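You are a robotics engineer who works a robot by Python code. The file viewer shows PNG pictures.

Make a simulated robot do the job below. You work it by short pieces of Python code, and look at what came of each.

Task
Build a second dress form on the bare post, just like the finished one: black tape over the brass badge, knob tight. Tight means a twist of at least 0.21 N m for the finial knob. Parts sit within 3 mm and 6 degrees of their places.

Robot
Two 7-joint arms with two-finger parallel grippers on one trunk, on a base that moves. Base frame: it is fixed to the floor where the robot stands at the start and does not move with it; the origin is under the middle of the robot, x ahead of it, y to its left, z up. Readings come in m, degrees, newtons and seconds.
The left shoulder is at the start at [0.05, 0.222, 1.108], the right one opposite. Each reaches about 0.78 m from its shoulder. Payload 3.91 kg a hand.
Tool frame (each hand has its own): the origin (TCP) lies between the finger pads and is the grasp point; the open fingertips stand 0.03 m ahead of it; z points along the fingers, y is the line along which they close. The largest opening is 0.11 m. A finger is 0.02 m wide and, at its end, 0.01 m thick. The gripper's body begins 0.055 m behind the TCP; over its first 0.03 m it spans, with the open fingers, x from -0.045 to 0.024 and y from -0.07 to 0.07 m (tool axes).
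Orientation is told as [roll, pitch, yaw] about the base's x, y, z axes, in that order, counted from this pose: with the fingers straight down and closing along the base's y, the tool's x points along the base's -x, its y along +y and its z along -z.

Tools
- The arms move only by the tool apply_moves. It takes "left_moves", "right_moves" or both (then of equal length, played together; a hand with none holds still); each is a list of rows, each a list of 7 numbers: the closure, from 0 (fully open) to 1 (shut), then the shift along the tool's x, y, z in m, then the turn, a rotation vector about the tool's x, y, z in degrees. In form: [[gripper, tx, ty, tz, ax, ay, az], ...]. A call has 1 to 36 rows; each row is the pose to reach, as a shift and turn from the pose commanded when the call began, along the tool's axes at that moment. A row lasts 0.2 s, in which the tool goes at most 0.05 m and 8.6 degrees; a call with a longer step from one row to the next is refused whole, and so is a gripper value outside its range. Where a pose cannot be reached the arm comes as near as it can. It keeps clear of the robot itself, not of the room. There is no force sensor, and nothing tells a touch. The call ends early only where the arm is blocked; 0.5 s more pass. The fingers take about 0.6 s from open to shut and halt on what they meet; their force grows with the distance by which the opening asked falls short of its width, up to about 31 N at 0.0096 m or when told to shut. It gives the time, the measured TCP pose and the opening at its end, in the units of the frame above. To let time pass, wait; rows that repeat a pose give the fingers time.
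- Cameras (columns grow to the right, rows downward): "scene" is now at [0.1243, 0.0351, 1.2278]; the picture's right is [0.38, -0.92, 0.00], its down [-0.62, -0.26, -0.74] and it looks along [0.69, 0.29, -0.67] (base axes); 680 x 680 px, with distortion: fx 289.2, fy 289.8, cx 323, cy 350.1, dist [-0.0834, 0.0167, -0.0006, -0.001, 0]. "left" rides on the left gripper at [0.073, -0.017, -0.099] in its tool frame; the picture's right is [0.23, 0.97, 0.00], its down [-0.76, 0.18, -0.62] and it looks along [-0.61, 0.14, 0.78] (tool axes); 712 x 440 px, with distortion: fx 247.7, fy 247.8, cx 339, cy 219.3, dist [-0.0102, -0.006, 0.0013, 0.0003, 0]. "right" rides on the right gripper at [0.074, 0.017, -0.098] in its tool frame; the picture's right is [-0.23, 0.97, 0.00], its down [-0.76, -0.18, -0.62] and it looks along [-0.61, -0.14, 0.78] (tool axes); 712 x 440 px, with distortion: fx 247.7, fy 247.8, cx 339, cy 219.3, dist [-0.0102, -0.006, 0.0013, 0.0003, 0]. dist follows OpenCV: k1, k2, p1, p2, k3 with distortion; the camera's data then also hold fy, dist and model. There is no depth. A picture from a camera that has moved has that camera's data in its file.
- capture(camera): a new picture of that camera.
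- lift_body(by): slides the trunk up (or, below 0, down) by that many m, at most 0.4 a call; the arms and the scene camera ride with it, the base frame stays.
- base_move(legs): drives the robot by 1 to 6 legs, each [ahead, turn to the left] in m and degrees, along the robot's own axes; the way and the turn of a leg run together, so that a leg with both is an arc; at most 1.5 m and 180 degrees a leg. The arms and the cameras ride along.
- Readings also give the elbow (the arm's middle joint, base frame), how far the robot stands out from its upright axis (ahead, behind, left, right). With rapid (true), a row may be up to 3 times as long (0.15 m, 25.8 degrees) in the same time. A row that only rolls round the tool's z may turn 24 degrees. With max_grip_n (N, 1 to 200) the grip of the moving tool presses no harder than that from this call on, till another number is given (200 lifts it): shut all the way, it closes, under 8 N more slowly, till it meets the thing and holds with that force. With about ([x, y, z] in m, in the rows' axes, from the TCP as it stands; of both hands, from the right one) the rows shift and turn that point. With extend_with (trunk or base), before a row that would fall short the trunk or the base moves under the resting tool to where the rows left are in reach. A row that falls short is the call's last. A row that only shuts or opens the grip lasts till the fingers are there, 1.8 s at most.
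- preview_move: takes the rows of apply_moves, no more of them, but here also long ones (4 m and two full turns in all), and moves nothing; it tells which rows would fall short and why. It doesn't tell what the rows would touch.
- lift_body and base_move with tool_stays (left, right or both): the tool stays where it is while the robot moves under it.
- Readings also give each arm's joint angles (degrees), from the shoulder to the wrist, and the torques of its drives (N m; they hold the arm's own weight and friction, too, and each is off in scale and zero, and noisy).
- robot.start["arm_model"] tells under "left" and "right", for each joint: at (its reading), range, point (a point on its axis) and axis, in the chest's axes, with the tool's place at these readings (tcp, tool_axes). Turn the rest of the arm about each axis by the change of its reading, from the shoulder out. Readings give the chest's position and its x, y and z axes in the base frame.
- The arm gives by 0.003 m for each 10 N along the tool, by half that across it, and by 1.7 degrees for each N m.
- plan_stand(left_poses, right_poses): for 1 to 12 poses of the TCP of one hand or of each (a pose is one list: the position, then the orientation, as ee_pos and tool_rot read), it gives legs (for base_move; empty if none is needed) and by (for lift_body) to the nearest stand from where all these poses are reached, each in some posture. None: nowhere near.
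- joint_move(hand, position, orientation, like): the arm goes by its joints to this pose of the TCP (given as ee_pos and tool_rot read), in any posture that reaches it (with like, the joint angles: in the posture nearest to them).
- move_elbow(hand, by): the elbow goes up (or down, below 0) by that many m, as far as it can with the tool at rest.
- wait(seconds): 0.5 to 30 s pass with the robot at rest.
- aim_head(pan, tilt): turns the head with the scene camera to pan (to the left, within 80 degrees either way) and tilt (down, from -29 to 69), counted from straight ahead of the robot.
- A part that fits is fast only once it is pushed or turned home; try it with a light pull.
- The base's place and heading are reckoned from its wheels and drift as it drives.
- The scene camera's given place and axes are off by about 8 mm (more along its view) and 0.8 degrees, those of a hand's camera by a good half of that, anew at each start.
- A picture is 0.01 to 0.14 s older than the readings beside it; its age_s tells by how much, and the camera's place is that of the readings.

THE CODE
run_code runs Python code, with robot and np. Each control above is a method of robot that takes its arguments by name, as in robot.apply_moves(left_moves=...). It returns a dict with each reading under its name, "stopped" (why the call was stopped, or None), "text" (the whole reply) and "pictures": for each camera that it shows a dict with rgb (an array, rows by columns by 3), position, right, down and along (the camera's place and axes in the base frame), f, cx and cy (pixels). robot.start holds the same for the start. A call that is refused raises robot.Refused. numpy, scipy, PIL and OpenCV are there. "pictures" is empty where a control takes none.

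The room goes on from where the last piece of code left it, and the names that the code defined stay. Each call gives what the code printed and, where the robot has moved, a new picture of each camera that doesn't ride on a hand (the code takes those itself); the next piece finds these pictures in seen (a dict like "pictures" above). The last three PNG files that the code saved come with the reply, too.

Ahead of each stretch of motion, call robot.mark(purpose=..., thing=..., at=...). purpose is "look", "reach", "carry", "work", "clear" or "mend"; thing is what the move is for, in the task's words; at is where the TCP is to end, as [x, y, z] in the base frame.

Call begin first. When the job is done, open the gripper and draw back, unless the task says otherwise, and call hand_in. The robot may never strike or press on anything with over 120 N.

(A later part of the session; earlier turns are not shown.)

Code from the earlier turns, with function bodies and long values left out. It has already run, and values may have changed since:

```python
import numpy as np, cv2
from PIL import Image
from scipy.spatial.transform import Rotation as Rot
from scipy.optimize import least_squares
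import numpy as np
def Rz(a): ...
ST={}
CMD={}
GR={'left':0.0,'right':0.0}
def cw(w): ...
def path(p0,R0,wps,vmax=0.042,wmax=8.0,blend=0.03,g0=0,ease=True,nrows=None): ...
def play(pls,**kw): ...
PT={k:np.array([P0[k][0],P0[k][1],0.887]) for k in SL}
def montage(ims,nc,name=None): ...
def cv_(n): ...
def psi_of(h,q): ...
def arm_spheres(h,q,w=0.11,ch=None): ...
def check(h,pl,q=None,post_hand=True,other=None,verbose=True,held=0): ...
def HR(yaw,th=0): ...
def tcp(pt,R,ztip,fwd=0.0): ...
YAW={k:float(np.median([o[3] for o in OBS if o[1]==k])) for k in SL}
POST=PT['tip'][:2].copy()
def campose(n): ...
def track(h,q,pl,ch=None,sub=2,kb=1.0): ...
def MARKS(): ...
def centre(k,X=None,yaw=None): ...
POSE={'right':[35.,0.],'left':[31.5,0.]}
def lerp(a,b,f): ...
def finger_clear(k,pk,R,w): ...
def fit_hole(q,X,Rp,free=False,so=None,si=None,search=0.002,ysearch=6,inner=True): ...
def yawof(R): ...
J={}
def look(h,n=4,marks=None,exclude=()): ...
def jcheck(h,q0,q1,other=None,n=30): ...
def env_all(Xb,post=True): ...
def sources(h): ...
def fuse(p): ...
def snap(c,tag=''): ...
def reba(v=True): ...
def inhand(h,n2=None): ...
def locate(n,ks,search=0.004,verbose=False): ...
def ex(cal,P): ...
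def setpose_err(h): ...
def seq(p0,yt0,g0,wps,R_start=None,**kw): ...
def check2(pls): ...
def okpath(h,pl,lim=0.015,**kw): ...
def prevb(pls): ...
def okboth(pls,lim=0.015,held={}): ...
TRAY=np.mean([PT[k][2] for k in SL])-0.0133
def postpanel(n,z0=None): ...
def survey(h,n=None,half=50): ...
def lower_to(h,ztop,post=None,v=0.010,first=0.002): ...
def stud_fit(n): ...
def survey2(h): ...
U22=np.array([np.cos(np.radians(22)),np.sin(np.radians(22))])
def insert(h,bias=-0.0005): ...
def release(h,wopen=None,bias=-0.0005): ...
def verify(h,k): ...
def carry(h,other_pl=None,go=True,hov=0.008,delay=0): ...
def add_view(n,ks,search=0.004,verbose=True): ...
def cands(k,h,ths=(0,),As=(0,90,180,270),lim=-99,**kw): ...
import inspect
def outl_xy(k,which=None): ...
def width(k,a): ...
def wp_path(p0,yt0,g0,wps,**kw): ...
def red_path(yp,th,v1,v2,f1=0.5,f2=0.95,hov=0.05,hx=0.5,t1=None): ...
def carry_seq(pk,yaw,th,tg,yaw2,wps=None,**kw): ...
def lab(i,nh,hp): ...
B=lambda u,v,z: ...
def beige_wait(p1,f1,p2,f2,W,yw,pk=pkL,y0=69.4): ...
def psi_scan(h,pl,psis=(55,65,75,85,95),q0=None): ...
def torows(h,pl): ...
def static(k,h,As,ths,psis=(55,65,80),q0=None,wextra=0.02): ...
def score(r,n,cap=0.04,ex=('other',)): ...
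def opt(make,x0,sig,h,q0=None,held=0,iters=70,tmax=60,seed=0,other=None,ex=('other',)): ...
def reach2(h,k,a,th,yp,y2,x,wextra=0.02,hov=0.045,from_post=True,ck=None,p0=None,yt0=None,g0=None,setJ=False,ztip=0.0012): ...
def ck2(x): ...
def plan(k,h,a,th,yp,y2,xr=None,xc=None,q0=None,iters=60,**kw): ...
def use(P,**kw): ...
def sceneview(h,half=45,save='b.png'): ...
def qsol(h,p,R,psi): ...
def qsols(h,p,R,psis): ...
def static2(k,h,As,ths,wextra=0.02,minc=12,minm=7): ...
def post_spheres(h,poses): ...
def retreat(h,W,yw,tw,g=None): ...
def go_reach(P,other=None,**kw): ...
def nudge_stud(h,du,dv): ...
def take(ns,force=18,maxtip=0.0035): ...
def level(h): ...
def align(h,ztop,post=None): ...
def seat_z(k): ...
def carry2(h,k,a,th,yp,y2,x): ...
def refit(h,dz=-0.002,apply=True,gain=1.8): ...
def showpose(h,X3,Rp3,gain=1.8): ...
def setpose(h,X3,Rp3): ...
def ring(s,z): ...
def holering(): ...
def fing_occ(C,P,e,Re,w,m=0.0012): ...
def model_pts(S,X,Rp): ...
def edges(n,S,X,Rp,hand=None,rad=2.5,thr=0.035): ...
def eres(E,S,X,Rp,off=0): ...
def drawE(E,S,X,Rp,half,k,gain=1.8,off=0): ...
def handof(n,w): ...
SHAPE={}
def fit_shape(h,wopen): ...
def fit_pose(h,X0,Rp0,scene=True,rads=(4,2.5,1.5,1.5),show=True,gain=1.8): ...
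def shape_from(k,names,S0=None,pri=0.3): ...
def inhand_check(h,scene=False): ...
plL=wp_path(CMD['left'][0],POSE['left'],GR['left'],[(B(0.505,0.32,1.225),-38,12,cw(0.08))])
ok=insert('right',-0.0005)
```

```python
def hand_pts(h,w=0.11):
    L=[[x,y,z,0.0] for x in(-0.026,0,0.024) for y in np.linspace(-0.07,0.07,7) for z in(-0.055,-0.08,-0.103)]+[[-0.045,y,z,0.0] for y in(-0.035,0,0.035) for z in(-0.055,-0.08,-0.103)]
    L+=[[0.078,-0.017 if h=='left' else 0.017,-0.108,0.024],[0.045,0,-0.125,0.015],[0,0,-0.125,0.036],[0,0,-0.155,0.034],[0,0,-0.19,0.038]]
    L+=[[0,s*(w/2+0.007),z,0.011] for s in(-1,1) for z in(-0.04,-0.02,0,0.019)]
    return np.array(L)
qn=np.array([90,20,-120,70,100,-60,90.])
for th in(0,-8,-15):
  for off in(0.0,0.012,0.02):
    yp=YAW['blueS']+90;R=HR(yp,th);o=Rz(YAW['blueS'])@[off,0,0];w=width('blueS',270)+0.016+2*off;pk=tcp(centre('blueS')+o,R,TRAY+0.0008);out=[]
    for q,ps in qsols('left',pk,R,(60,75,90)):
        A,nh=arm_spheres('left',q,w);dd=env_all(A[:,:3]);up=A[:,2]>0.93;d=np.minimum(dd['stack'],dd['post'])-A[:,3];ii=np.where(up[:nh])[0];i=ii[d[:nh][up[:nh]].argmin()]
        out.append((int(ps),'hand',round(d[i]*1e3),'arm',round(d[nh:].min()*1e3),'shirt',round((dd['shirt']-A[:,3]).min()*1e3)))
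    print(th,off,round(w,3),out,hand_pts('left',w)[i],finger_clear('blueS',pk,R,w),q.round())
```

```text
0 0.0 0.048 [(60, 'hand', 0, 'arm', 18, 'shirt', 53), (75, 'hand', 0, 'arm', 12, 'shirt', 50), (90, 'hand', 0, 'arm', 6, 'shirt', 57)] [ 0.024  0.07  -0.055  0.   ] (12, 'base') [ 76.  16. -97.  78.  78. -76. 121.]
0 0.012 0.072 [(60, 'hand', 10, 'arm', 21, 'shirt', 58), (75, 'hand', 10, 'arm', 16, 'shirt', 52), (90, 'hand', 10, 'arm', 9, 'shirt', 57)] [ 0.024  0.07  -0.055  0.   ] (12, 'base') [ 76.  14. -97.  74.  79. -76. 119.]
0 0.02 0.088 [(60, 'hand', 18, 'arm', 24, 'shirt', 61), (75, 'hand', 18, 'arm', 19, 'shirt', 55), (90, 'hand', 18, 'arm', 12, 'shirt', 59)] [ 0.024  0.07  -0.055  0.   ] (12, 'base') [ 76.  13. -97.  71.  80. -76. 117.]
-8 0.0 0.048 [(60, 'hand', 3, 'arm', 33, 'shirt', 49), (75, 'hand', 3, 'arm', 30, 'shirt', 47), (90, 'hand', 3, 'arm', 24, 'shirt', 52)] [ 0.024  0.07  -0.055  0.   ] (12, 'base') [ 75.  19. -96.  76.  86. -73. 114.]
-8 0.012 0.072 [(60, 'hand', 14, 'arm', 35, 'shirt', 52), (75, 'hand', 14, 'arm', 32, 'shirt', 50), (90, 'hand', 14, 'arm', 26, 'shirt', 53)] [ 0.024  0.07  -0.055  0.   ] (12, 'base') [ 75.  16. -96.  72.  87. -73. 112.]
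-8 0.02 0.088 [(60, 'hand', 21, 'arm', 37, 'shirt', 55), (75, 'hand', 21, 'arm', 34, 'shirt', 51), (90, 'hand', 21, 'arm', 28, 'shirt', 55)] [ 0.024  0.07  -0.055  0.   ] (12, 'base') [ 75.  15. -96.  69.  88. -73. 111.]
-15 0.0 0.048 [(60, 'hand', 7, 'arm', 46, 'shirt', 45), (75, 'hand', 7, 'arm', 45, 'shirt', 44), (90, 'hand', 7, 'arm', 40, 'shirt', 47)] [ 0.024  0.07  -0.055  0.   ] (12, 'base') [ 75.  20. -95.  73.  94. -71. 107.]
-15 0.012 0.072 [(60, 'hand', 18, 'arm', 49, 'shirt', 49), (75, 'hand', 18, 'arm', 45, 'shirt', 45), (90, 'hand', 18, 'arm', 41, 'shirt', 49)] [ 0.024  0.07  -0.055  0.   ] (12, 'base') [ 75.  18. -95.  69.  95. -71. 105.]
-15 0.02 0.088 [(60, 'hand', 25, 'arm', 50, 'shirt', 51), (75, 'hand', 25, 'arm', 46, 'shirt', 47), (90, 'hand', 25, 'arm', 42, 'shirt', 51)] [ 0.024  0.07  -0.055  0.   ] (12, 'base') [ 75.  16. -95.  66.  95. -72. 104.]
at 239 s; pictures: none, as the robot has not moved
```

```python
OFFS={'blueS':Rz(YAW['blueS'])@[0.016,0,0]}
_centre=centre
def centre_g(k,X=None,yaw=None): return _centre(k,X,yaw)+OFFS.get(k,0)
def reach2(h,k,a,th,yp,y2,x,wextra=0.02,hov=0.045,from_post=True,ck=None,p0=None,yt0=None,g0=None,setJ=False,ztip=0.0012):
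    p0=CMD[h][0] if p0 is None else p0;y0,t0=POSE[h] if yt0 is None else yt0;g0=GR[h] if g0 is None else g0
    R=HR(yp,th);g=cw(min(0.11,width(k,a)+wextra));pk=tcp(centre_g(k),R,TRAY+ztip);f1,f2=np.clip(x[6:8],0,1);f1=min(f1,f2);hv=pk+[0,0,hov]
    w=[((*p0[:2],max(p0[2],1.225)),y0,t0,g0)] if from_post else []
    v2=np.array(x[3:6]);v2[2]=max(v2[2],hv[2]+0.04)
    w+=[(x[:3],lerp(y0,yp,f1),lerp(t0,th,f1),g),(v2,lerp(y0,yp,f2),lerp(t0,th,f2),g),(hv,yp,th,g)]
    pl=wp_path(p0,(y0,t0),g0,w,blend=0.04)
    if setJ: J[h]=dict(k=k,a=a,th=th,yp=yp,y2=y2,ck=ck,g=g,pk=pk,ztip=ztip);return pl+pl[-1:]
    return pl+path(hv,R,[(pk,R,g)],g0=g,vmax=0.03)
def carry2(h,k,a,th,yp,y2,x):
    R=HR(yp,th);pk=tcp(centre_g(k),R,TRAY+0.0012);hole=R.T@(PT[k]+OFFS.get(k,0)-pk);R2=HR(y2,th);tg=np.r_[POST,1.188]-R2@hole;g=cw(width(k,a))
    pl=carry_seq(pk,yp,th,tg,y2,**ck2(x));pl=pl+path(tg,R2,[(np.r_[tg[:2],tg[2]-1.188+min(1.18,seat_z(k)+0.04)],R2,1)],g0=1);return [(p,R_,g) for p,R_,_ in pl]
src=inspect.getsource(take).replace("pk=tcp(centre(k,X,yaw)","pk=tcp(centre_g(k,X,yaw)");print('centre_g' in src);exec(src)
def score(r,n,cap=0.04,ex=('other',)):
    cl={k:(round(x[0]*1e3),x[1]) for k,x in r[1].items() if x[0]<0.06 and k not in ex}
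    s=sum(max(0,cap*1e3-x[0])**2 for x in cl.values())/20+sum(max(0,14-m)**2 for m in r[2])/4+n
    return s,cl
def profile(h,pl,q0=None,held=0):
    o=track(h,ST[h+'_joint angles'] if q0 is None else q0,pl);out=[]
    for x,row in zip(o,pl):
        A,nh=arm_spheres(h,x[0],0.11*(1-row[2]));dd=env_all(A[:,:3]);k=min(dd,key=lambda k:(dd[k]-A[:,3]).min());out.append(k[:2]+str(round((dd[k]-A[:,3]).min()*1e3)))
    print(h,' '.join(out))
PBS=plan('blueS','left',270,-12,YAW['blueS']+90,-68,[0.58,0.43,1.23,0.635,0.385,1.05,.6,1],[0.635,0.385,1.03,0.61,0.38,1.21,.0,.4],iters=100,from_post=False,wextra=0.016+0.032,ztip=0.0008)
profile('left',reach2('left','blueS',270,-12,PBS['yp'],-68,PBS['xr'],**PBS['kw']));profile('left',carry2('left','blueS',270,-12,PBS['yp'],-68,PBS['xc']),PBS['qpick'])
PY={}
for a in(90,0):
    PY[a]=plan('yelS','right',a,0,(YAW['yelS']+180+a),22+a,[0.58,0.08,1.22,0.655,-0.15,1.04,.6,1],[0.655,-0.15,1.06,0.57,0.10,1.22,.05,.6],iters=50,ztip=0.001)
```

```text
True
score 118.1 rows 22 x [0.559, 0.433, 1.223, 0.63, 0.387, 1.021, 0.548, 0.894] {'shirt/hand': (49, 2), 'shirt/arm': (46, 17), 'post/hand': (9, 21), 'stack/hand': (9, 21), 'stack/arm': (43, 21)} jm [46. 35. 29. 23. 45. 17. 65.] q [  88.   13. -118.   69.  112.  -59.  105.]
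score 47.8 rows 27 x [0.665, 0.45, 1.072, 0.622, 0.274, 1.186, 0.171, 0.83] {'shirt/arm': (45, 1), 'post/hand': (34, 0), 'stack/hand': (21, 0), 'stack/arm': (48, 0), 'post/held': (37, 0), 'stack/held': (37, 0)} jm [39. 13. 29. 32. 40. 15. 67.] q [ 128.   20. -107.  104.  120.  -92.  -23.]
left sh58 sh52 sh49 sh51 sh56 po50 po49 po59 sh67 sh64 sh58 sh54 sh53 sh51 st49 st36 st26 st23 st24 po19 po10 po9
left st21 st32 sh46 sh51 sh65 sh80 sh84 sh87 sh91 sh95 sh100 sh105 po109 st110 st109 st111 st113 st114 st101 po67 po35 po30 po35 po30 po20 po16 po4
score 56.9 rows 24 x [0.603, 0.073, 1.22, 0.658, -0.14, 1.019, 0.6, 0.887] {'form/hand': (39, 13), 'stack/hand': (15, 0), 'post/hand': (51, 3)} jm [43. 23. 22. 12. 43. 13. 61.] q [  92.  102. -123.  118.   74.  -63. -109.]
score 25.2 rows 23 x [0.682, -0.157, 1.054, 0.57, 0.109, 1.188, -0.025, 0.344] {'form/hand': (40, 7), 'post/hand': (45, 16), 'stack/hand': (51, 22)} jm [45. 23. 25. 11. 38. 15. 59.] q [123.  -0. -99.  83. 124. -86.  -1.]
score 56.3 rows 25 x [0.603, 0.073, 1.245, 0.674, -0.14, 1.019, 0.6, 0.929] {'form/hand': (41, 13), 'stack/hand': (15, 0), 'post/hand': (51, 3)} jm [ 32.  23.  21.  14.  39.  14. 150.] q [  94.  103. -124.  118.   74.  -64.  -19.]
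score 23.3 rows 23 x [0.668, -0.094, 1.074, 0.543, 0.191, 1.242, -0.082, 1.158] {'form/hand': (42, 7), 'post/hand': (40, 16), 'stack/hand': (51, 22), 'form/held': (58, 7)} jm [41. 23. 26. 13. 38. 16. 83.] q [122.   0. -99.  83. 123. -87.  89.]
at 239 s; pictures: none, as the robot has not moved
```

```python
for xc in([0.635,0.385,1.03,0.62,0.375,1.2,.05,.55],[0.64,0.39,1.02,0.63,0.38,1.19,.05,.6]):
    pl=carry2('left','blueS',270,-12,PBS['yp'],-68,np.array(xc));profile('left',pl,PBS['qpick']);check('left',pl,PBS['qpick'],held=0.028)
PBS['xc']=np.array([0.64,0.39,1.02,0.63,0.38,1.19,.05,.6])
plR=use(PY[90]);plL=use(PBS);plL=[(CMD['left'][0],CMD['left'][1],GR['left'])]*5+plL
pls={'right':plR,'left':plL};psi_scan('left',plL)
if okboth(pls,0.014):
    robot.mark(purpose="reach",thing='small blue slice (left hand) and yellow neck slice (right hand)',at=J['left']['pk'].tolist())
    r=play(pls);POSE['right']=[PY[90]['yp'],0];POSE['left']=[PBS['yp'],-12]
    nl=look('left');nr=look('right');print(psi_of('left',np.array(ST['left_joint angles'])))
    montage([cv2.resize(cv_(n)['rgb'],None,fx=1.5,fy=1.5) for n in(nl,nr)],1,'a.png')
```

```text
left st21 st26 st36 st49 sh56 sh58 sh61 sh65 sh69 sh74 sh79 sh86 sh94 sh100 po97 po80 po65 po51 po38 po30 po27 po29 po33 po35 po30 po20 po16 po4
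left 28 rows; end q [ 129.   20. -107.  104.  120.  -91.  -24.] psi 60 jm [38. 24. 29. 40. 36. 12. 67.] {'shirt/arm': (47, 1), 'post/hand': (27, 20), 'post/arm': (61, 0), 'stack/hand': (21, 0), 'stack/arm': (47, 0), 'post/held': (37, 0), 'stack/held': (37, 0), 'other': (-70, 25)}
left st21 st28 st41 st54 sh58 sh60 sh64 sh68 sh72 sh77 sh82 sh88 sh95 sh102 sh106 po99 po80 po61 po45 po31 po25 po27 po32 po35 po30 po20 po16 po4
left 28 rows; end q [ 129.   20. -107.  104.  120.  -91.  -24.] psi 59 jm [38. 22. 29. 40. 37. 12. 67.] {'shirt/arm': (47, 1), 'post/hand': (25, 20), 'post/arm': (61, 0), 'stack/hand': (21, 0), 'stack/arm': (47, 0), 'post/held': (37, 0), 'stack/held': (37, 0), 'other': (-70, 25)}
arm clearance by elbow angle {55: (53, 22, 'shirt'), 65: (46, 22, 'shirt'), 75: (43, 22, 'shirt'), 85: (43, 18, 'shirt'), 95: (41, 17, 'shirt')} tracked psi [98, 98, 94, 84, 76, 71, 68, 67]
right 21 rows; end q [ 102.  108. -121.  122.   76.  -76. -111.] psi 83 jm [43. 23. 26. 12. 43. 13. 61.] {'form/hand': (39, 13), 'stack/hand': (15, 0), 'post/hand': (51, 3)}
left 24 rows; end q [  93.   15. -117.   73.  114.  -62.  107.] psi 67 jm [46. 35. 30. 23. 44. 16. 65.] {'shirt/hand': (49, 7), 'shirt/arm': (46, 22), 'post/hand': (38, 23), 'post/arm': (62, 23), 'stack/hand': (23, 23), 'stack/arm': (63, 22), 'other': (-31, 14)}
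between arms mm 92
preview: every row is in reach
right t 244.2 p [ 0.6587 -0.1604  0.9467] rpy [0.0, -0.1, 159.9] w 0.0481 err mm [ 0.7 -1.  -0.2] deg [0.03 0.09 0.06] 
   q [94.9, 106.7, -115.6, 121.6, 77.5, -73.2, -111.4] tq [2.85, -0.05, 5.07, 0.69, -0.04, -0.03, -0.16] elb [0.463, -0.3539, 1.2228] chest [0.2107, 0.0924, 1.2379] stop None
left t 244.2 p [0.606  0.3821 0.9473] rpy [0.1, 12.0, 88.4] w 0.0801 err mm [-0.3 -0.4 -0.8] deg [ 0.    0.1  -0.03] 
   q [95.0, 14.0, -119.9, 73.0, 117.0, -60.5, 105.5] tq [13.76, -0.18, 5.62, -1.09, 0.24, 0.11, 0.01] elb [0.3573, 0.505, 1.2511] chest [0.2107, 0.0924, 1.2379] stop None
L245 1 marks, rms px 0.01 shift mm [-0.5  0.3  0. ]
R246 1 marks, rms px 0.01 shift mm [ 0.5 -0.4 -0.1]
63.42243139806715
at 244 s; pictures: scene, a.png
```

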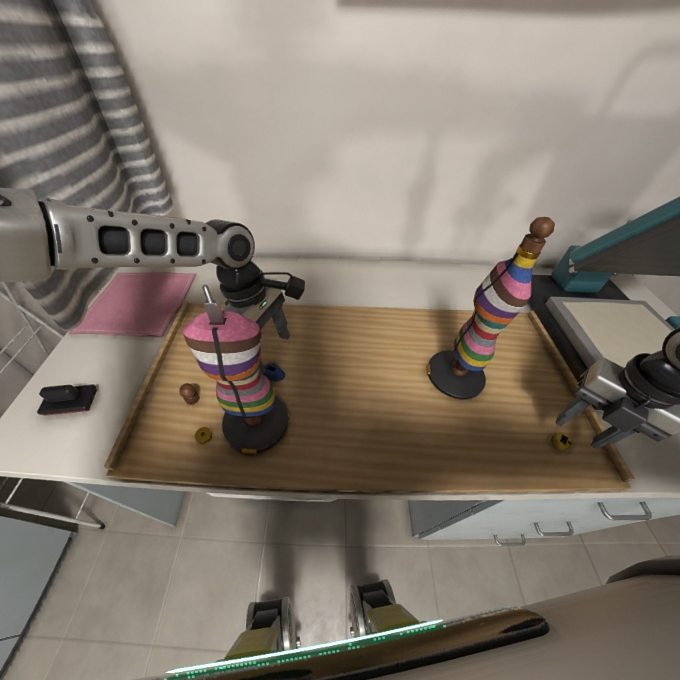

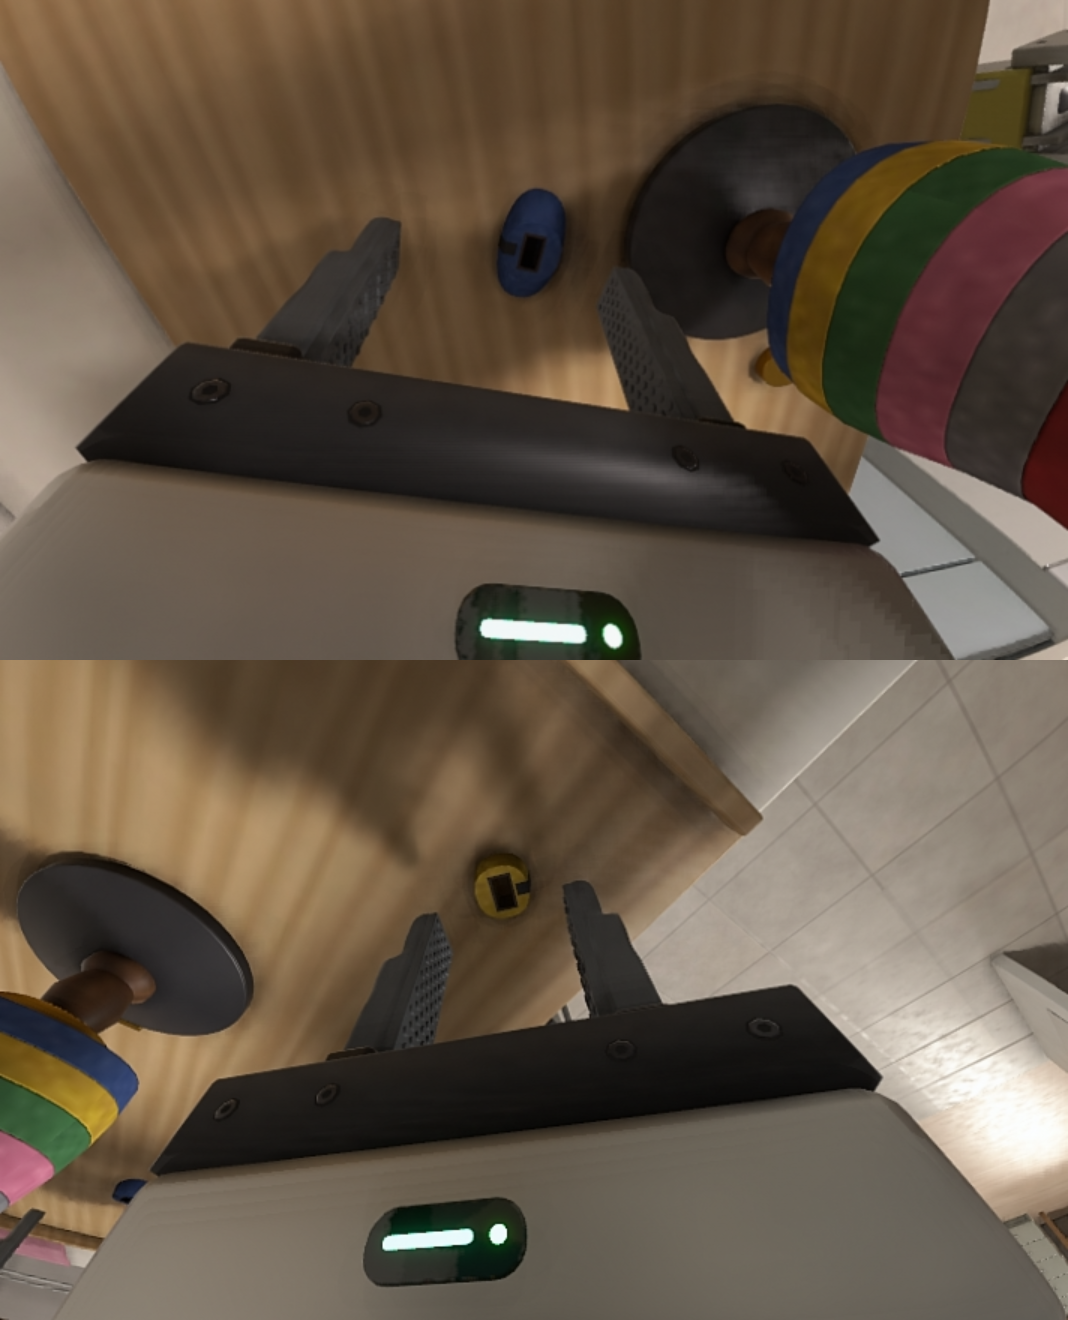

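```python
src2=src.replace("play({h:[(CMD[h][0],CMD[h][1],1)] for h in ns},max_grip_n=force)","play({h:[(CMD[h][0],CMD[h][1],g_) for g_ in J[h].get('pre',[])+[1]] for h in ns},max_grip_n=force)");print(src2!=src);exec(src2)
J['left']['minc']=0.007;J['left']['pre']=[cw(0.066),cw(0.052),cw(0.039)]
robot.mark(purpose="reach",thing='small blue slice',at=J['left']['pk'].tolist())
print(take({'left':nl},maxtip=0.0025))
```

```text
True
blueS [0.1 0.  0. ] dyaw -0.6 fit 0.14
left 4 rows; end q [  89.   12. -121.   68.  116.  -58.  103.] psi 63 jm [76. 35. 26. 66. 47. 55. 67.] {'shirt/arm': (48, 0), 'post/hand': (10, 3), 'post/arm': (60, 3), 'stack/hand': (10, 3), 'stack/arm': (43, 3)}
left t 245.3 p [0.6056 0.3822 0.9043] rpy [0.0, 12.0, 87.9] w 0.0801 err mm [-1.9  0.4  1.1] deg [0.06 0.03 0.18] 
   q [89.1, 12.1, -120.3, 68.5, 114.6, -57.9, 103.4] tq [12.72, -0.79, 4.79, -0.46, 0.27, 0.09, -0.02] elb [0.3649, 0.5014, 1.2211] chest [0.2103, 0.0923, 1.238] stop None
L247 1 marks, rms px 0.0 shift mm [0.2 0.1 0. ]
blueS before grip: centre in tool [ 0.  15.9 20.2] tip over tray 1.8 fit 0.16
left t 247.9 p [0.6055 0.382  0.9043] rpy [0.0, 11.8, 87.8] w 0.0302 err mm [-2.   0.2  1.1] deg [0.26 0.02 0.08] 
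   q [89.2, 12.0, -120.4, 68.6, 114.4, -58.0, 103.7] tq [12.21, 0.18, 4.71, -0.22, 0.09, 0.31, 0.04] elb [0.366, 0.4987, 1.2247] chest [0.2105, 0.0924, 1.2379] stop None
L248 no marks
hole fit 0.31 face fit [-0.27  0.36 -2.25 -0.39 -2.24  0.29] 0.93
in hand: hole [ 0.0006 -0.0002  0.0226] moved [  0.6 -15.2   2.4] turned [-0.4 -2.2 -2.6] width 0.0302 expected 0.0322
False
at 248 s; pictures: scene, c.png
```

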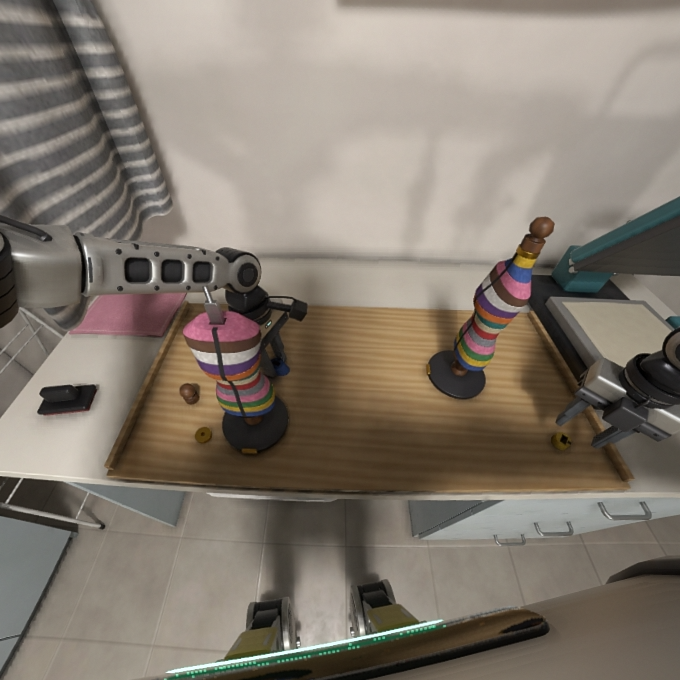

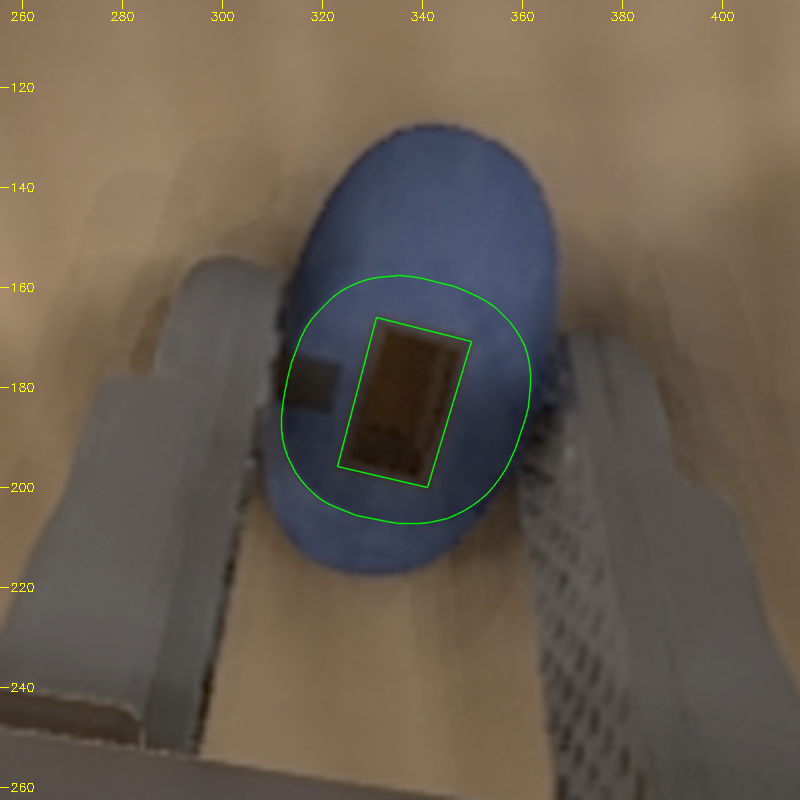

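```python
def fit_level(n,S,X0,Rp0,hand,free=False,rads=(3,2,1.5)):
    z=np.zeros(6);mask=np.ones(6) if free else np.array([1,1,0,0,0,1.]);pose=lambda z:(X0+Rp0@(z*mask)[:3]*1e-3,Rp0@Rot.from_rotvec((z*mask)[3:],degrees=True).as_matrix())
    for rad in rads:
        E=edges(n,S,*pose(z),hand,rad);s=least_squares(lambda z:np.r_[eres(E,S,*pose(z)),z*1e-3],z,loss='cauchy',f_scale=0.4);z=s.x
    X,Rp=pose(z);print(n,'free' if free else 'level',z.round(2),'X',X.round(4),'yaw',round(yawof(Rp),1),'med',np.median(abs(s.fun)).round(2));return X,Rp,E
j=J['left'];S=SHAPE['blueS']
for fr in(False,True): fit_level(j['n1'],S,j['X1'],j['Rp1'],handof(j['n1'],0.08),fr)
e,Re=campose(j['n2']);X=e+Re@j['hole'];X[2]=j['X1'][2];Rp=Rz(yawof(Re@j['Rp']))
X,Rp,er,_=fit_hole(cv_(j['n2']),X,Rp,search=0.002,ysearch=3);print(X,yawof(Rp),er)
fit_level(j['n2'],S,X,Rp,handof(j['n2'],0.0302),True)
X2,Rp2,E=fit_level(j['n2'],S,X,Rp,handof(j['n2'],0.0302))
j['hole']=Re.T@(X2-e);j['Rp']=Re.T@Rp2;print(j['hole'])
Image.fromarray(drawE(E,S,X2,Rp2,60,7)).save('a.png')
```

```text
L247 level [-0.06 -0.17 -0.    0.    0.    0.74] X [0.591  0.3779 0.8842] yaw -1.7 med 0.15
L247 free [ 0.04 -0.23  0.21  0.01  0.45  0.75] X [0.5911 0.3779 0.8845] yaw -1.7 med 0.14
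[0.6066 0.3761 0.8842] -5.424800465883826 0.31
L248 free [-0.14 -0.44 -0.54  0.54  0.04  0.78] X [0.6064 0.3757 0.8837] yaw -4.6 med 0.16
L248 level [-0.1  -0.47  0.    0.    0.    0.9 ] X [0.6064 0.3756 0.8842] yaw -4.5 med 0.2
[ 0.002  -0.0003  0.0203]
at 248 s; pictures: a.png
```

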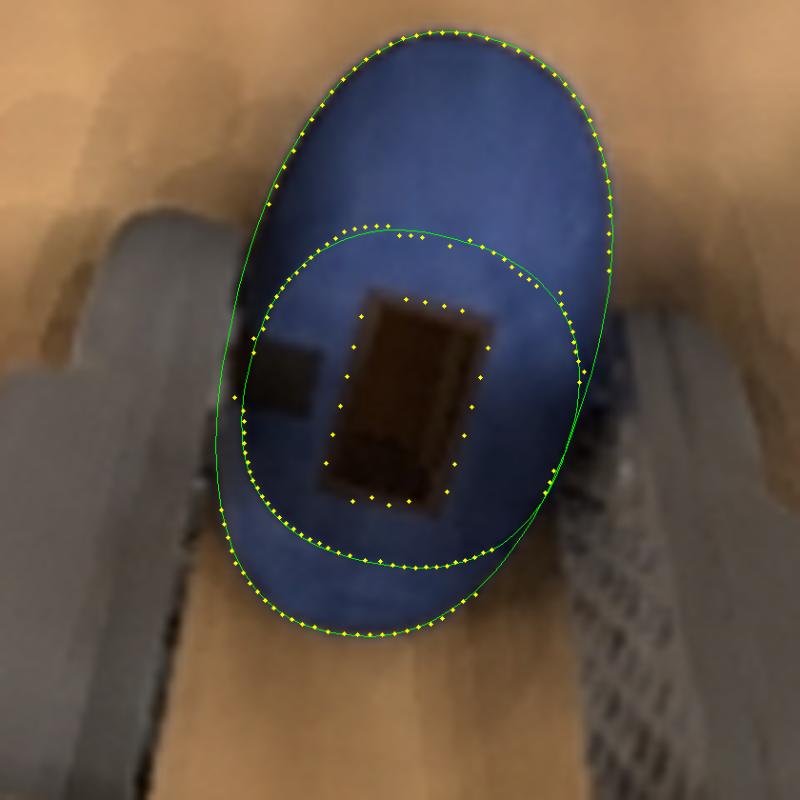

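```python
ok=carry('left');print(ok)
if ok:
    survey('left');import shutil;shutil.copy('a.png','b.png');L=J['left']['last'];X3,Rp3=fit_pose('left',L['X'],L['Rp'],rads=(2.5,1.5,1.5));print((X3-L['X'])*1e3)
```

```text
left 27 rows; end q [ 130.   20. -106.  102.  122.  -93.  -23.] psi 60 jm [38. 22. 27. 42. 38. 12. 68.] {'shirt/arm': (49, 1), 'post/hand': (26, 19), 'post/arm': (60, 0), 'stack/hand': (22, 0), 'stack/arm': (48, 0), 'post/held': (38, 0), 'stack/held': (38, 0)}
preview: every row is in reach
left t 253.6 p [0.4887 0.3476 1.2078] rpy [-0.1, 11.6, -65.5] w 0.0301 err mm [-1.5  0.2  0.8] deg [-0.2   0.03  0.15] 
   q [122.1, 21.7, -96.7, 102.0, 116.6, -100.6, -18.9] tq [9.52, 1.19, 5.77, -2.38, -0.02, -0.08, 0.02] elb [0.2961, 0.5152, 1.3853] chest [0.21, 0.0922, 1.2369] stop None
True
L249 no marks
slip px [0 0] 0.65
hole [0.4856 0.3528 1.1879] post-hole mm [1.77 0.11] yaw err 0.2 tilt [0.1 0.2]
S250 1 marks, rms px 0.01 shift mm [ 0.2  0.4 -0. ]
post edges [np.float64(-0.0005), array([-0.7208, -0.6931]), np.float64(0.01), np.float64(0.0117)]
pose [0.4856 0.3528 1.1871] tilt (along,across) [-0.   0.9] yaw 0.1 scene off [-0.97 -0.61] n 227 med 0.13
[ 0.023  -0.0177 -0.7506]
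at 254 s; pictures: scene, b.png, a.png
```

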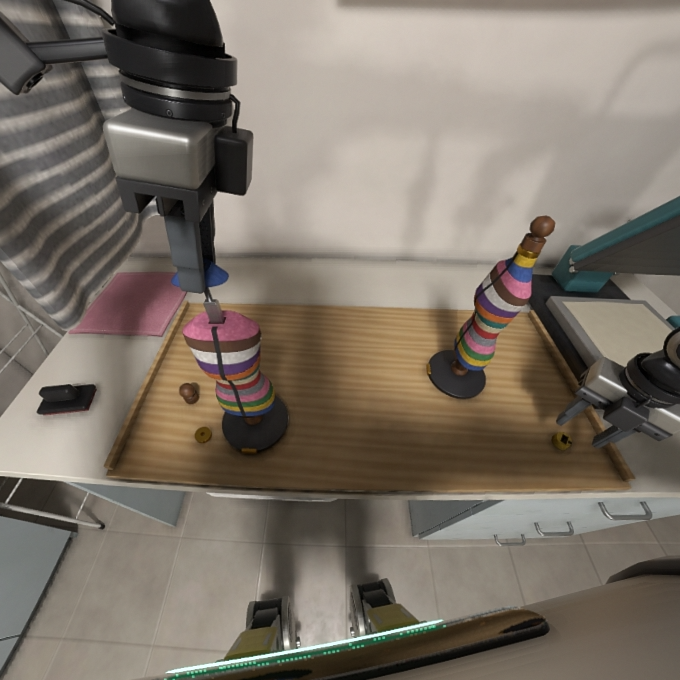

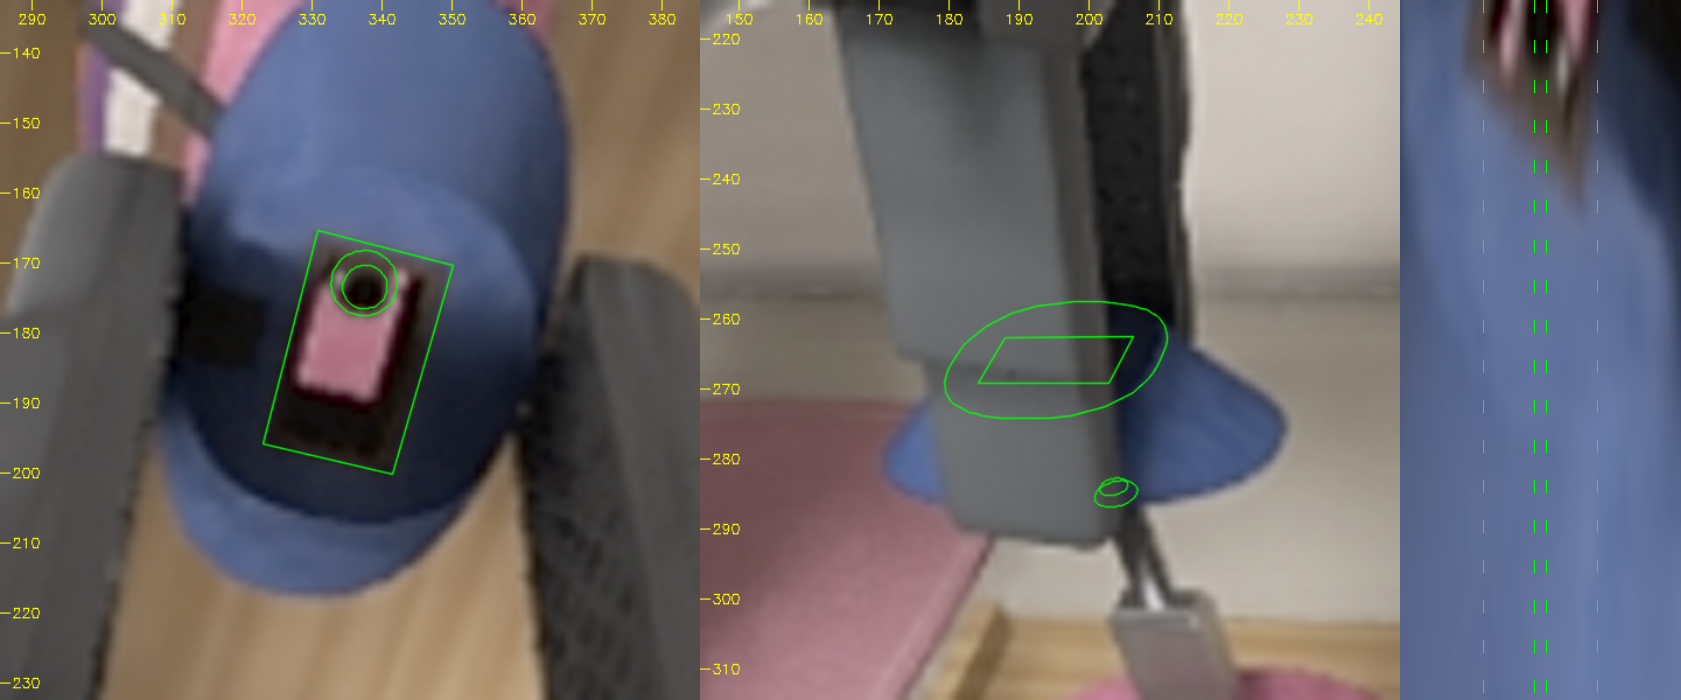

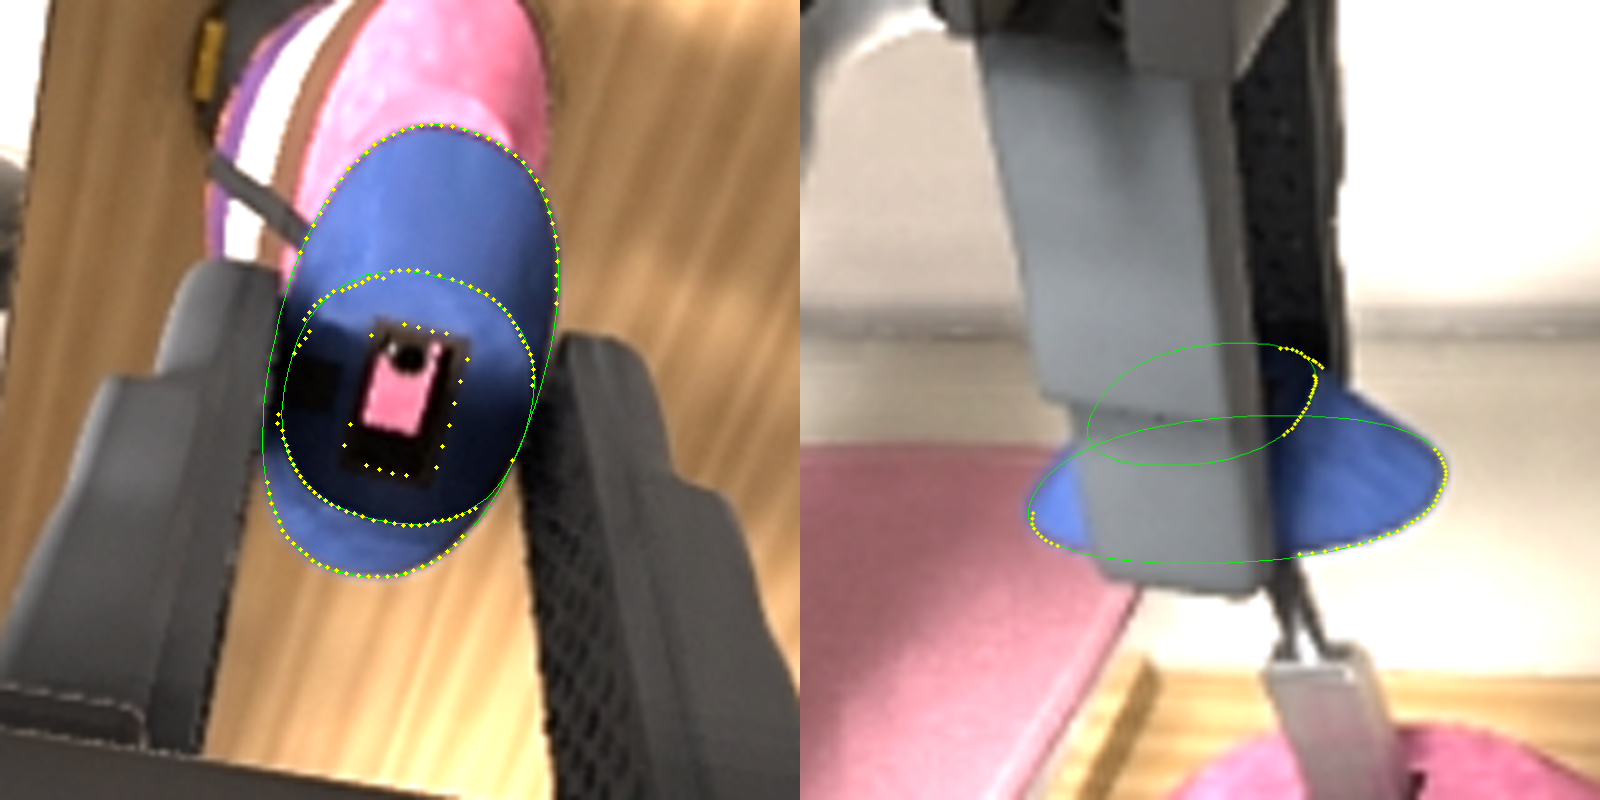

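```python
lower_to('left',1.161,POST-0.0004*U22);n=survey2('left')
```

```text
correction mm [  1.4  -0.1 -26.9] deg [ 0.2 -0.1 -0.2]
left t 255.0 p [0.4912 0.3473 1.1792] rpy [0.1, 11.9, -65.8] w 0.0301 err mm [-0.4  0.  -0.9] deg [-0.04  0.04 -0.04] 
   q [119.3, 21.4, -98.2, 103.8, 113.5, -98.0, -17.8] tq [9.75, 1.33, 5.08, -2.33, -0.55, 0.12, 0.03] elb [0.3017, 0.5149, 1.375] chest [0.2096, 0.092, 1.2369] stop None
L251 no marks
slip px [0 0] 0.95 hole [0.4885 0.3525 1.1605] stud-model mm [ 0.1 -0.4] 0.92 stud-hole (along,across) [-1.03  0.36] yaw err -0.1 tilt [-0.  -0.1]
at 255 s; pictures: scene, a.png
```

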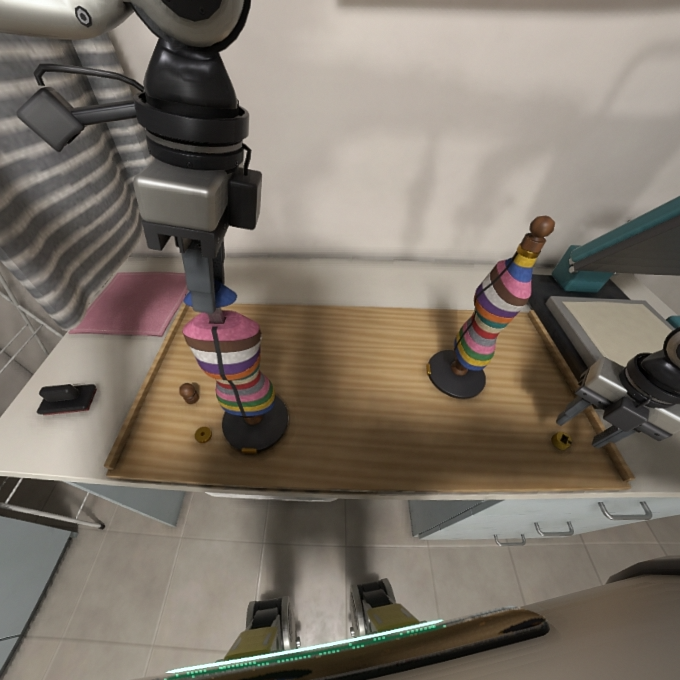

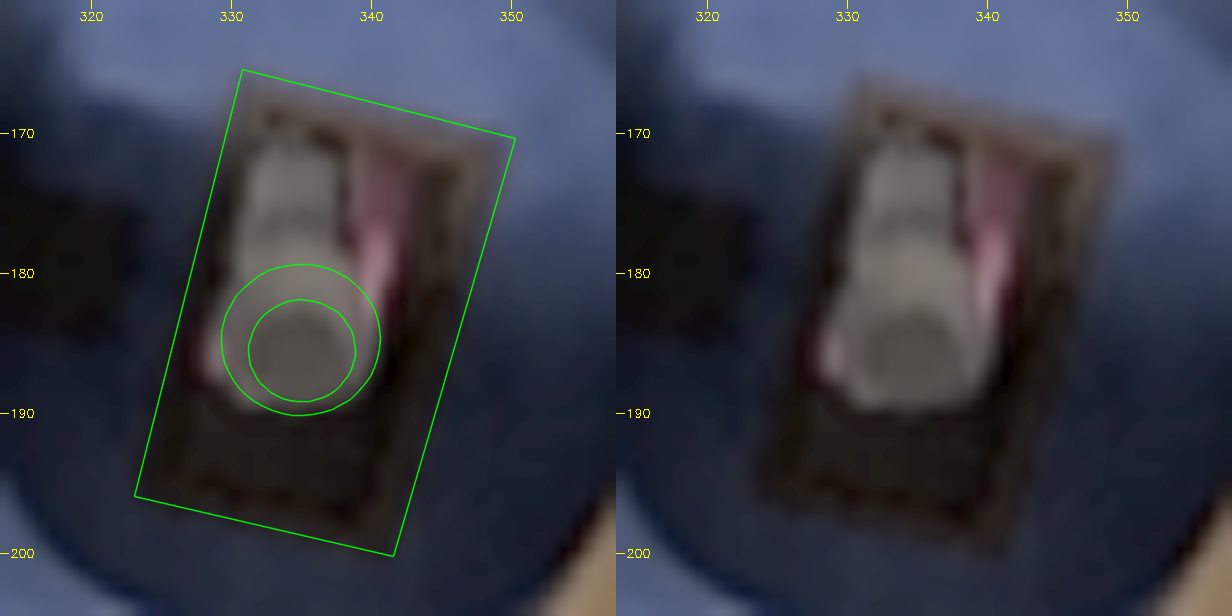

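```python
ok=insert('left',-0.0003);print(ok)
if ok: release('left',bias=0)
```

```text
correction mm [-1.4 -0.1  0. ]
left t 256.5 p [0.4902 0.3469 1.1596] rpy [0.2, 12.0, -65.8] w 0.0301 err mm [ 0.  -0.3  1. ] deg [ 0.21 -0.02 -0.18] 
   q [117.3, 21.5, -99.4, 105.9, 111.1, -95.9, -16.2] tq [9.55, 0.44, 5.91, -1.28, 0.1, 0.31, -0.07] elb [0.3048, 0.5186, 1.3624] chest [0.2098, 0.0925, 1.2369] stop None
L252 no marks
on post: top z 1.1396 slip px [0 0] corr 0.82
True
left t 257.0 p [0.4921 0.3472 1.153 ] rpy [0.2, 12.0, -65.8] w 0.0301 err mm [1.9 0.  0.7] deg [ 0.21 -0.02 -0.18] 
   q [117.4, 21.4, -100.7, 106.3, 111.0, -94.6, -16.1] tq [9.43, -0.52, 5.93, -1.39, 0.15, 0.56, 0.05] elb [0.3056, 0.5161, 1.3651] chest [0.2103, 0.0918, 1.2382] stop None
left t 258.2 p [0.4922 0.3468 1.1525] rpy [0.2, 12.0, -65.8] w 0.0523 err mm [ 2.  -0.4  0.2] deg [ 0.21 -0.02 -0.18] 
   q [117.4, 21.4, -100.6, 106.3, 110.9, -94.6, -16.0] tq [10.14, 0.86, 5.89, -1.71, 0.02, -0.07, 0.01] elb [0.3076, 0.5154, 1.3654] chest [0.2105, 0.0915, 1.2381] stop None
L253 no marks
S254 1 marks, rms px 0.01 shift mm [ 0.1  0.4 -0.1]
seat: off mm [-0.8  0.6 -1.1] tilt/yaw [-11.4  -8.1  -2.2] corr 0.19 top z 1.1292
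at 258 s; pictures: scene, b.png, a.png
```

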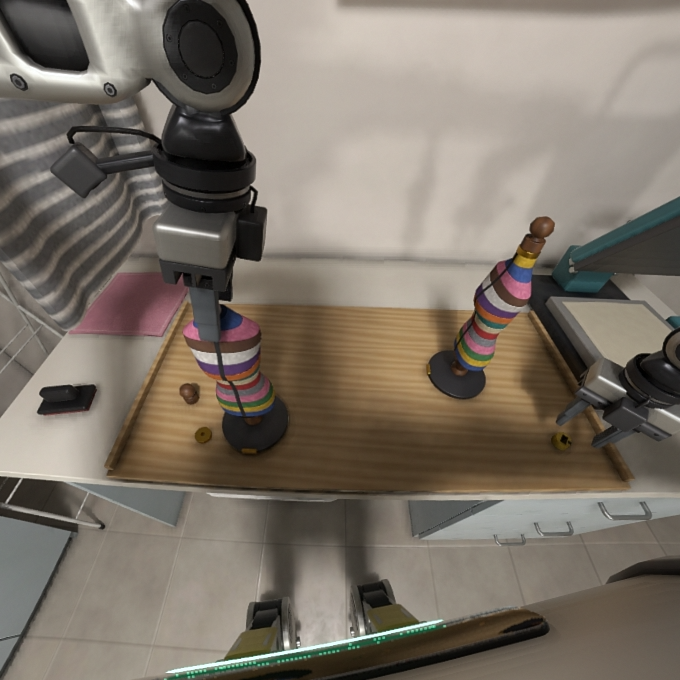

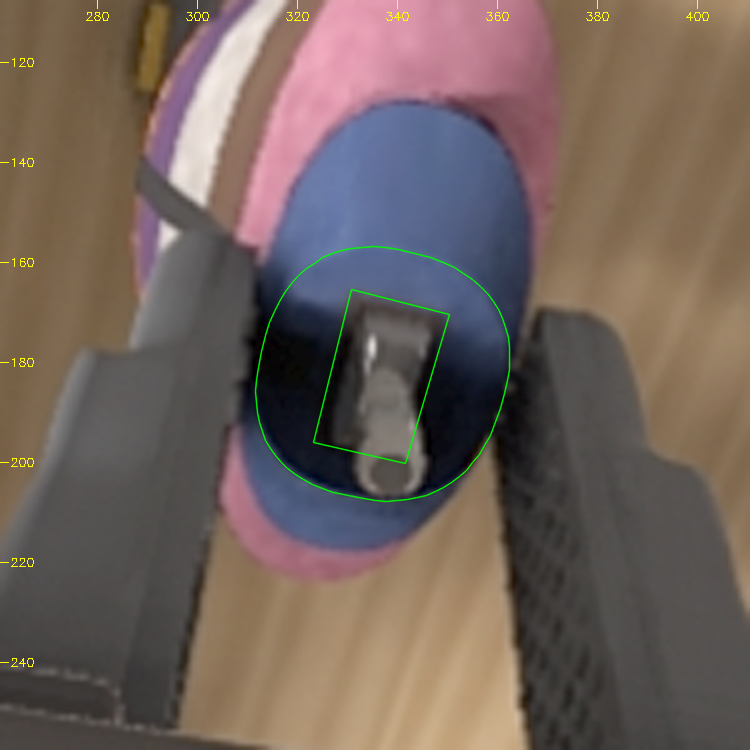

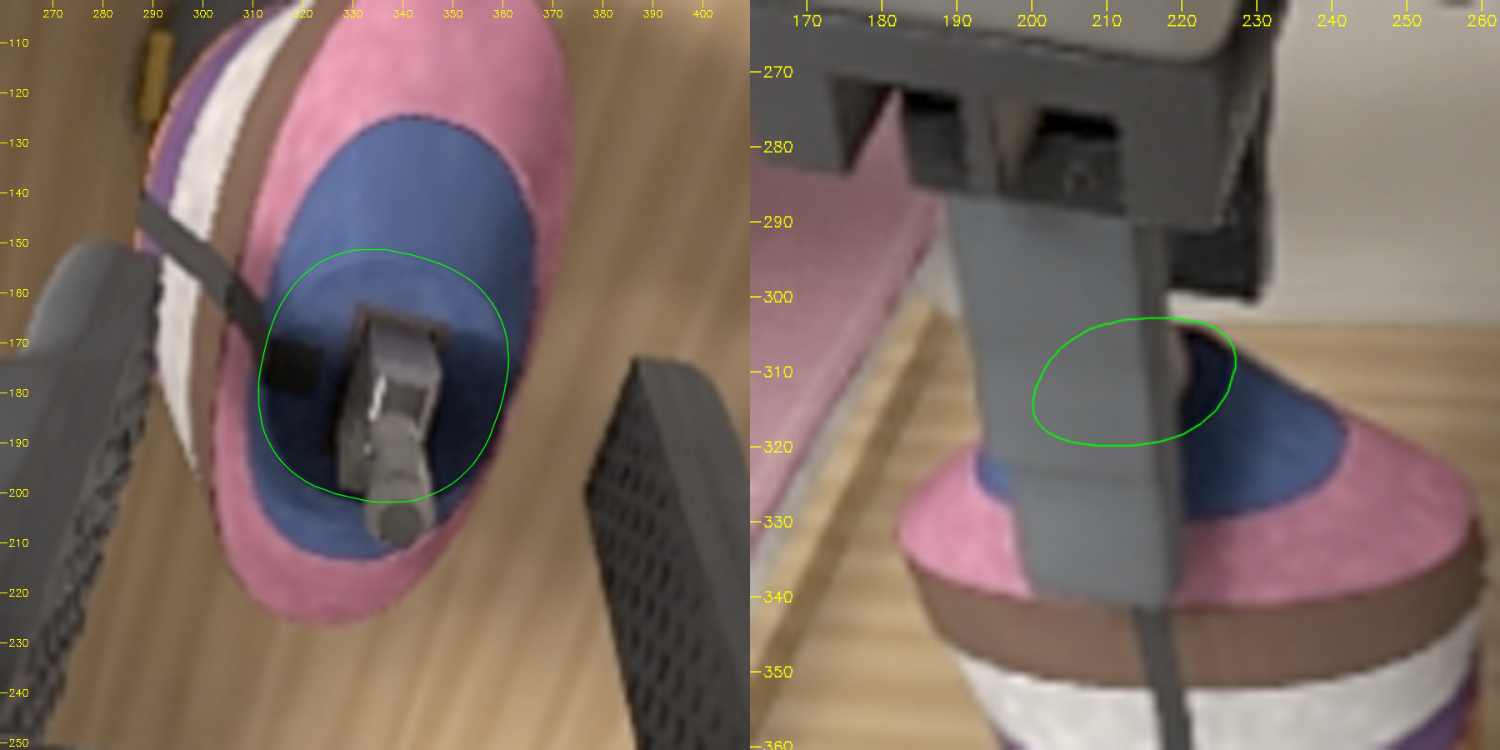

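```python
nr=look('right')
robot.mark(purpose="reach",thing='yellow neck slice',at=J['right']['pk'].tolist())
print(take({'right':nr},maxtip=0.003))
j=J['right'];S=SHAPE['yelS'];e,Re=campose(j['n2']);X=e+Re@j['hole'];X[2]=j['X1'][2];Rp=Rz(yawof(Re@j['Rp']))
X,Rp,er,_=fit_hole(cv_(j['n2']),X,Rp,search=0.002,ysearch=3);print(X,yawof(Rp),er,Re.T@(X-e),j['hole'],yawof(Re@j['Rp']))
```

```text
R255 1 marks, rms px 0.01 shift mm [ 0.7 -0.4 -0.1]
yelS [-0.1  0.   0. ] dyaw 0.5 fit 0.29
right 4 rows; end q [  93.  102. -123.  119.   73.  -64. -108.] psi 73 jm [74. 41. 24. 22. 87. 42. 61.] {}
right t 259.4 p [ 0.6553 -0.1567  0.9026] rpy [-0.1, 0.2, 160.4] w 0.0479 err mm [-1.3  0.1 -0.1] deg [ 0.03 -0.12  0.14] 
   q [92.7, 102.5, -123.3, 118.7, 73.5, -63.6, -108.7] tq [2.33, 0.36, 4.24, 0.61, -0.09, 0.24, -0.16] elb [0.4831, -0.3452, 1.2254] chest [0.2104, 0.0916, 1.2381] stop None
R256 1 marks, rms px 0.01 shift mm [ 1.1  0.4 -0.1]
yelS before grip: centre in tool [ 1.3  0.8 18. ] tip over tray 1.1 fit 0.27
right t 260.6 p [ 0.6549 -0.1562  0.9026] rpy [0.0, 0.2, 160.4] w 0.0255 err mm [-1.7  0.6 -0.1] deg [-0.06 -0.09  0.14] 
   q [92.7, 102.4, -123.2, 118.8, 73.4, -63.7, -108.5] tq [2.76, 1.01, 4.75, 0.69, -0.01, 0.02, -0.21] elb [0.4831, -0.3452, 1.2254] chest [0.2105, 0.0915, 1.2381] stop None
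R257 no marks
hole fit 0.37 face fit [ 0.06  0.06 -0.01 -1.25 -2.8   0.41] 0.94
in hand: hole [ 0.0007 -0.0003  0.018 ] moved [-0.6 -1.7  0. ] turned [-1.3 -2.8 -0.3] width 0.0255 expected 0.027200000000000002
False
[ 0.6561 -0.1572  0.884 ] -110.08224691072016 0.37 [ 0.0004 -0.0005  0.0185] [ 0.0007 -0.0003  0.018 ] -109.63822417654863
at 261 s; pictures: scene, c.png
```

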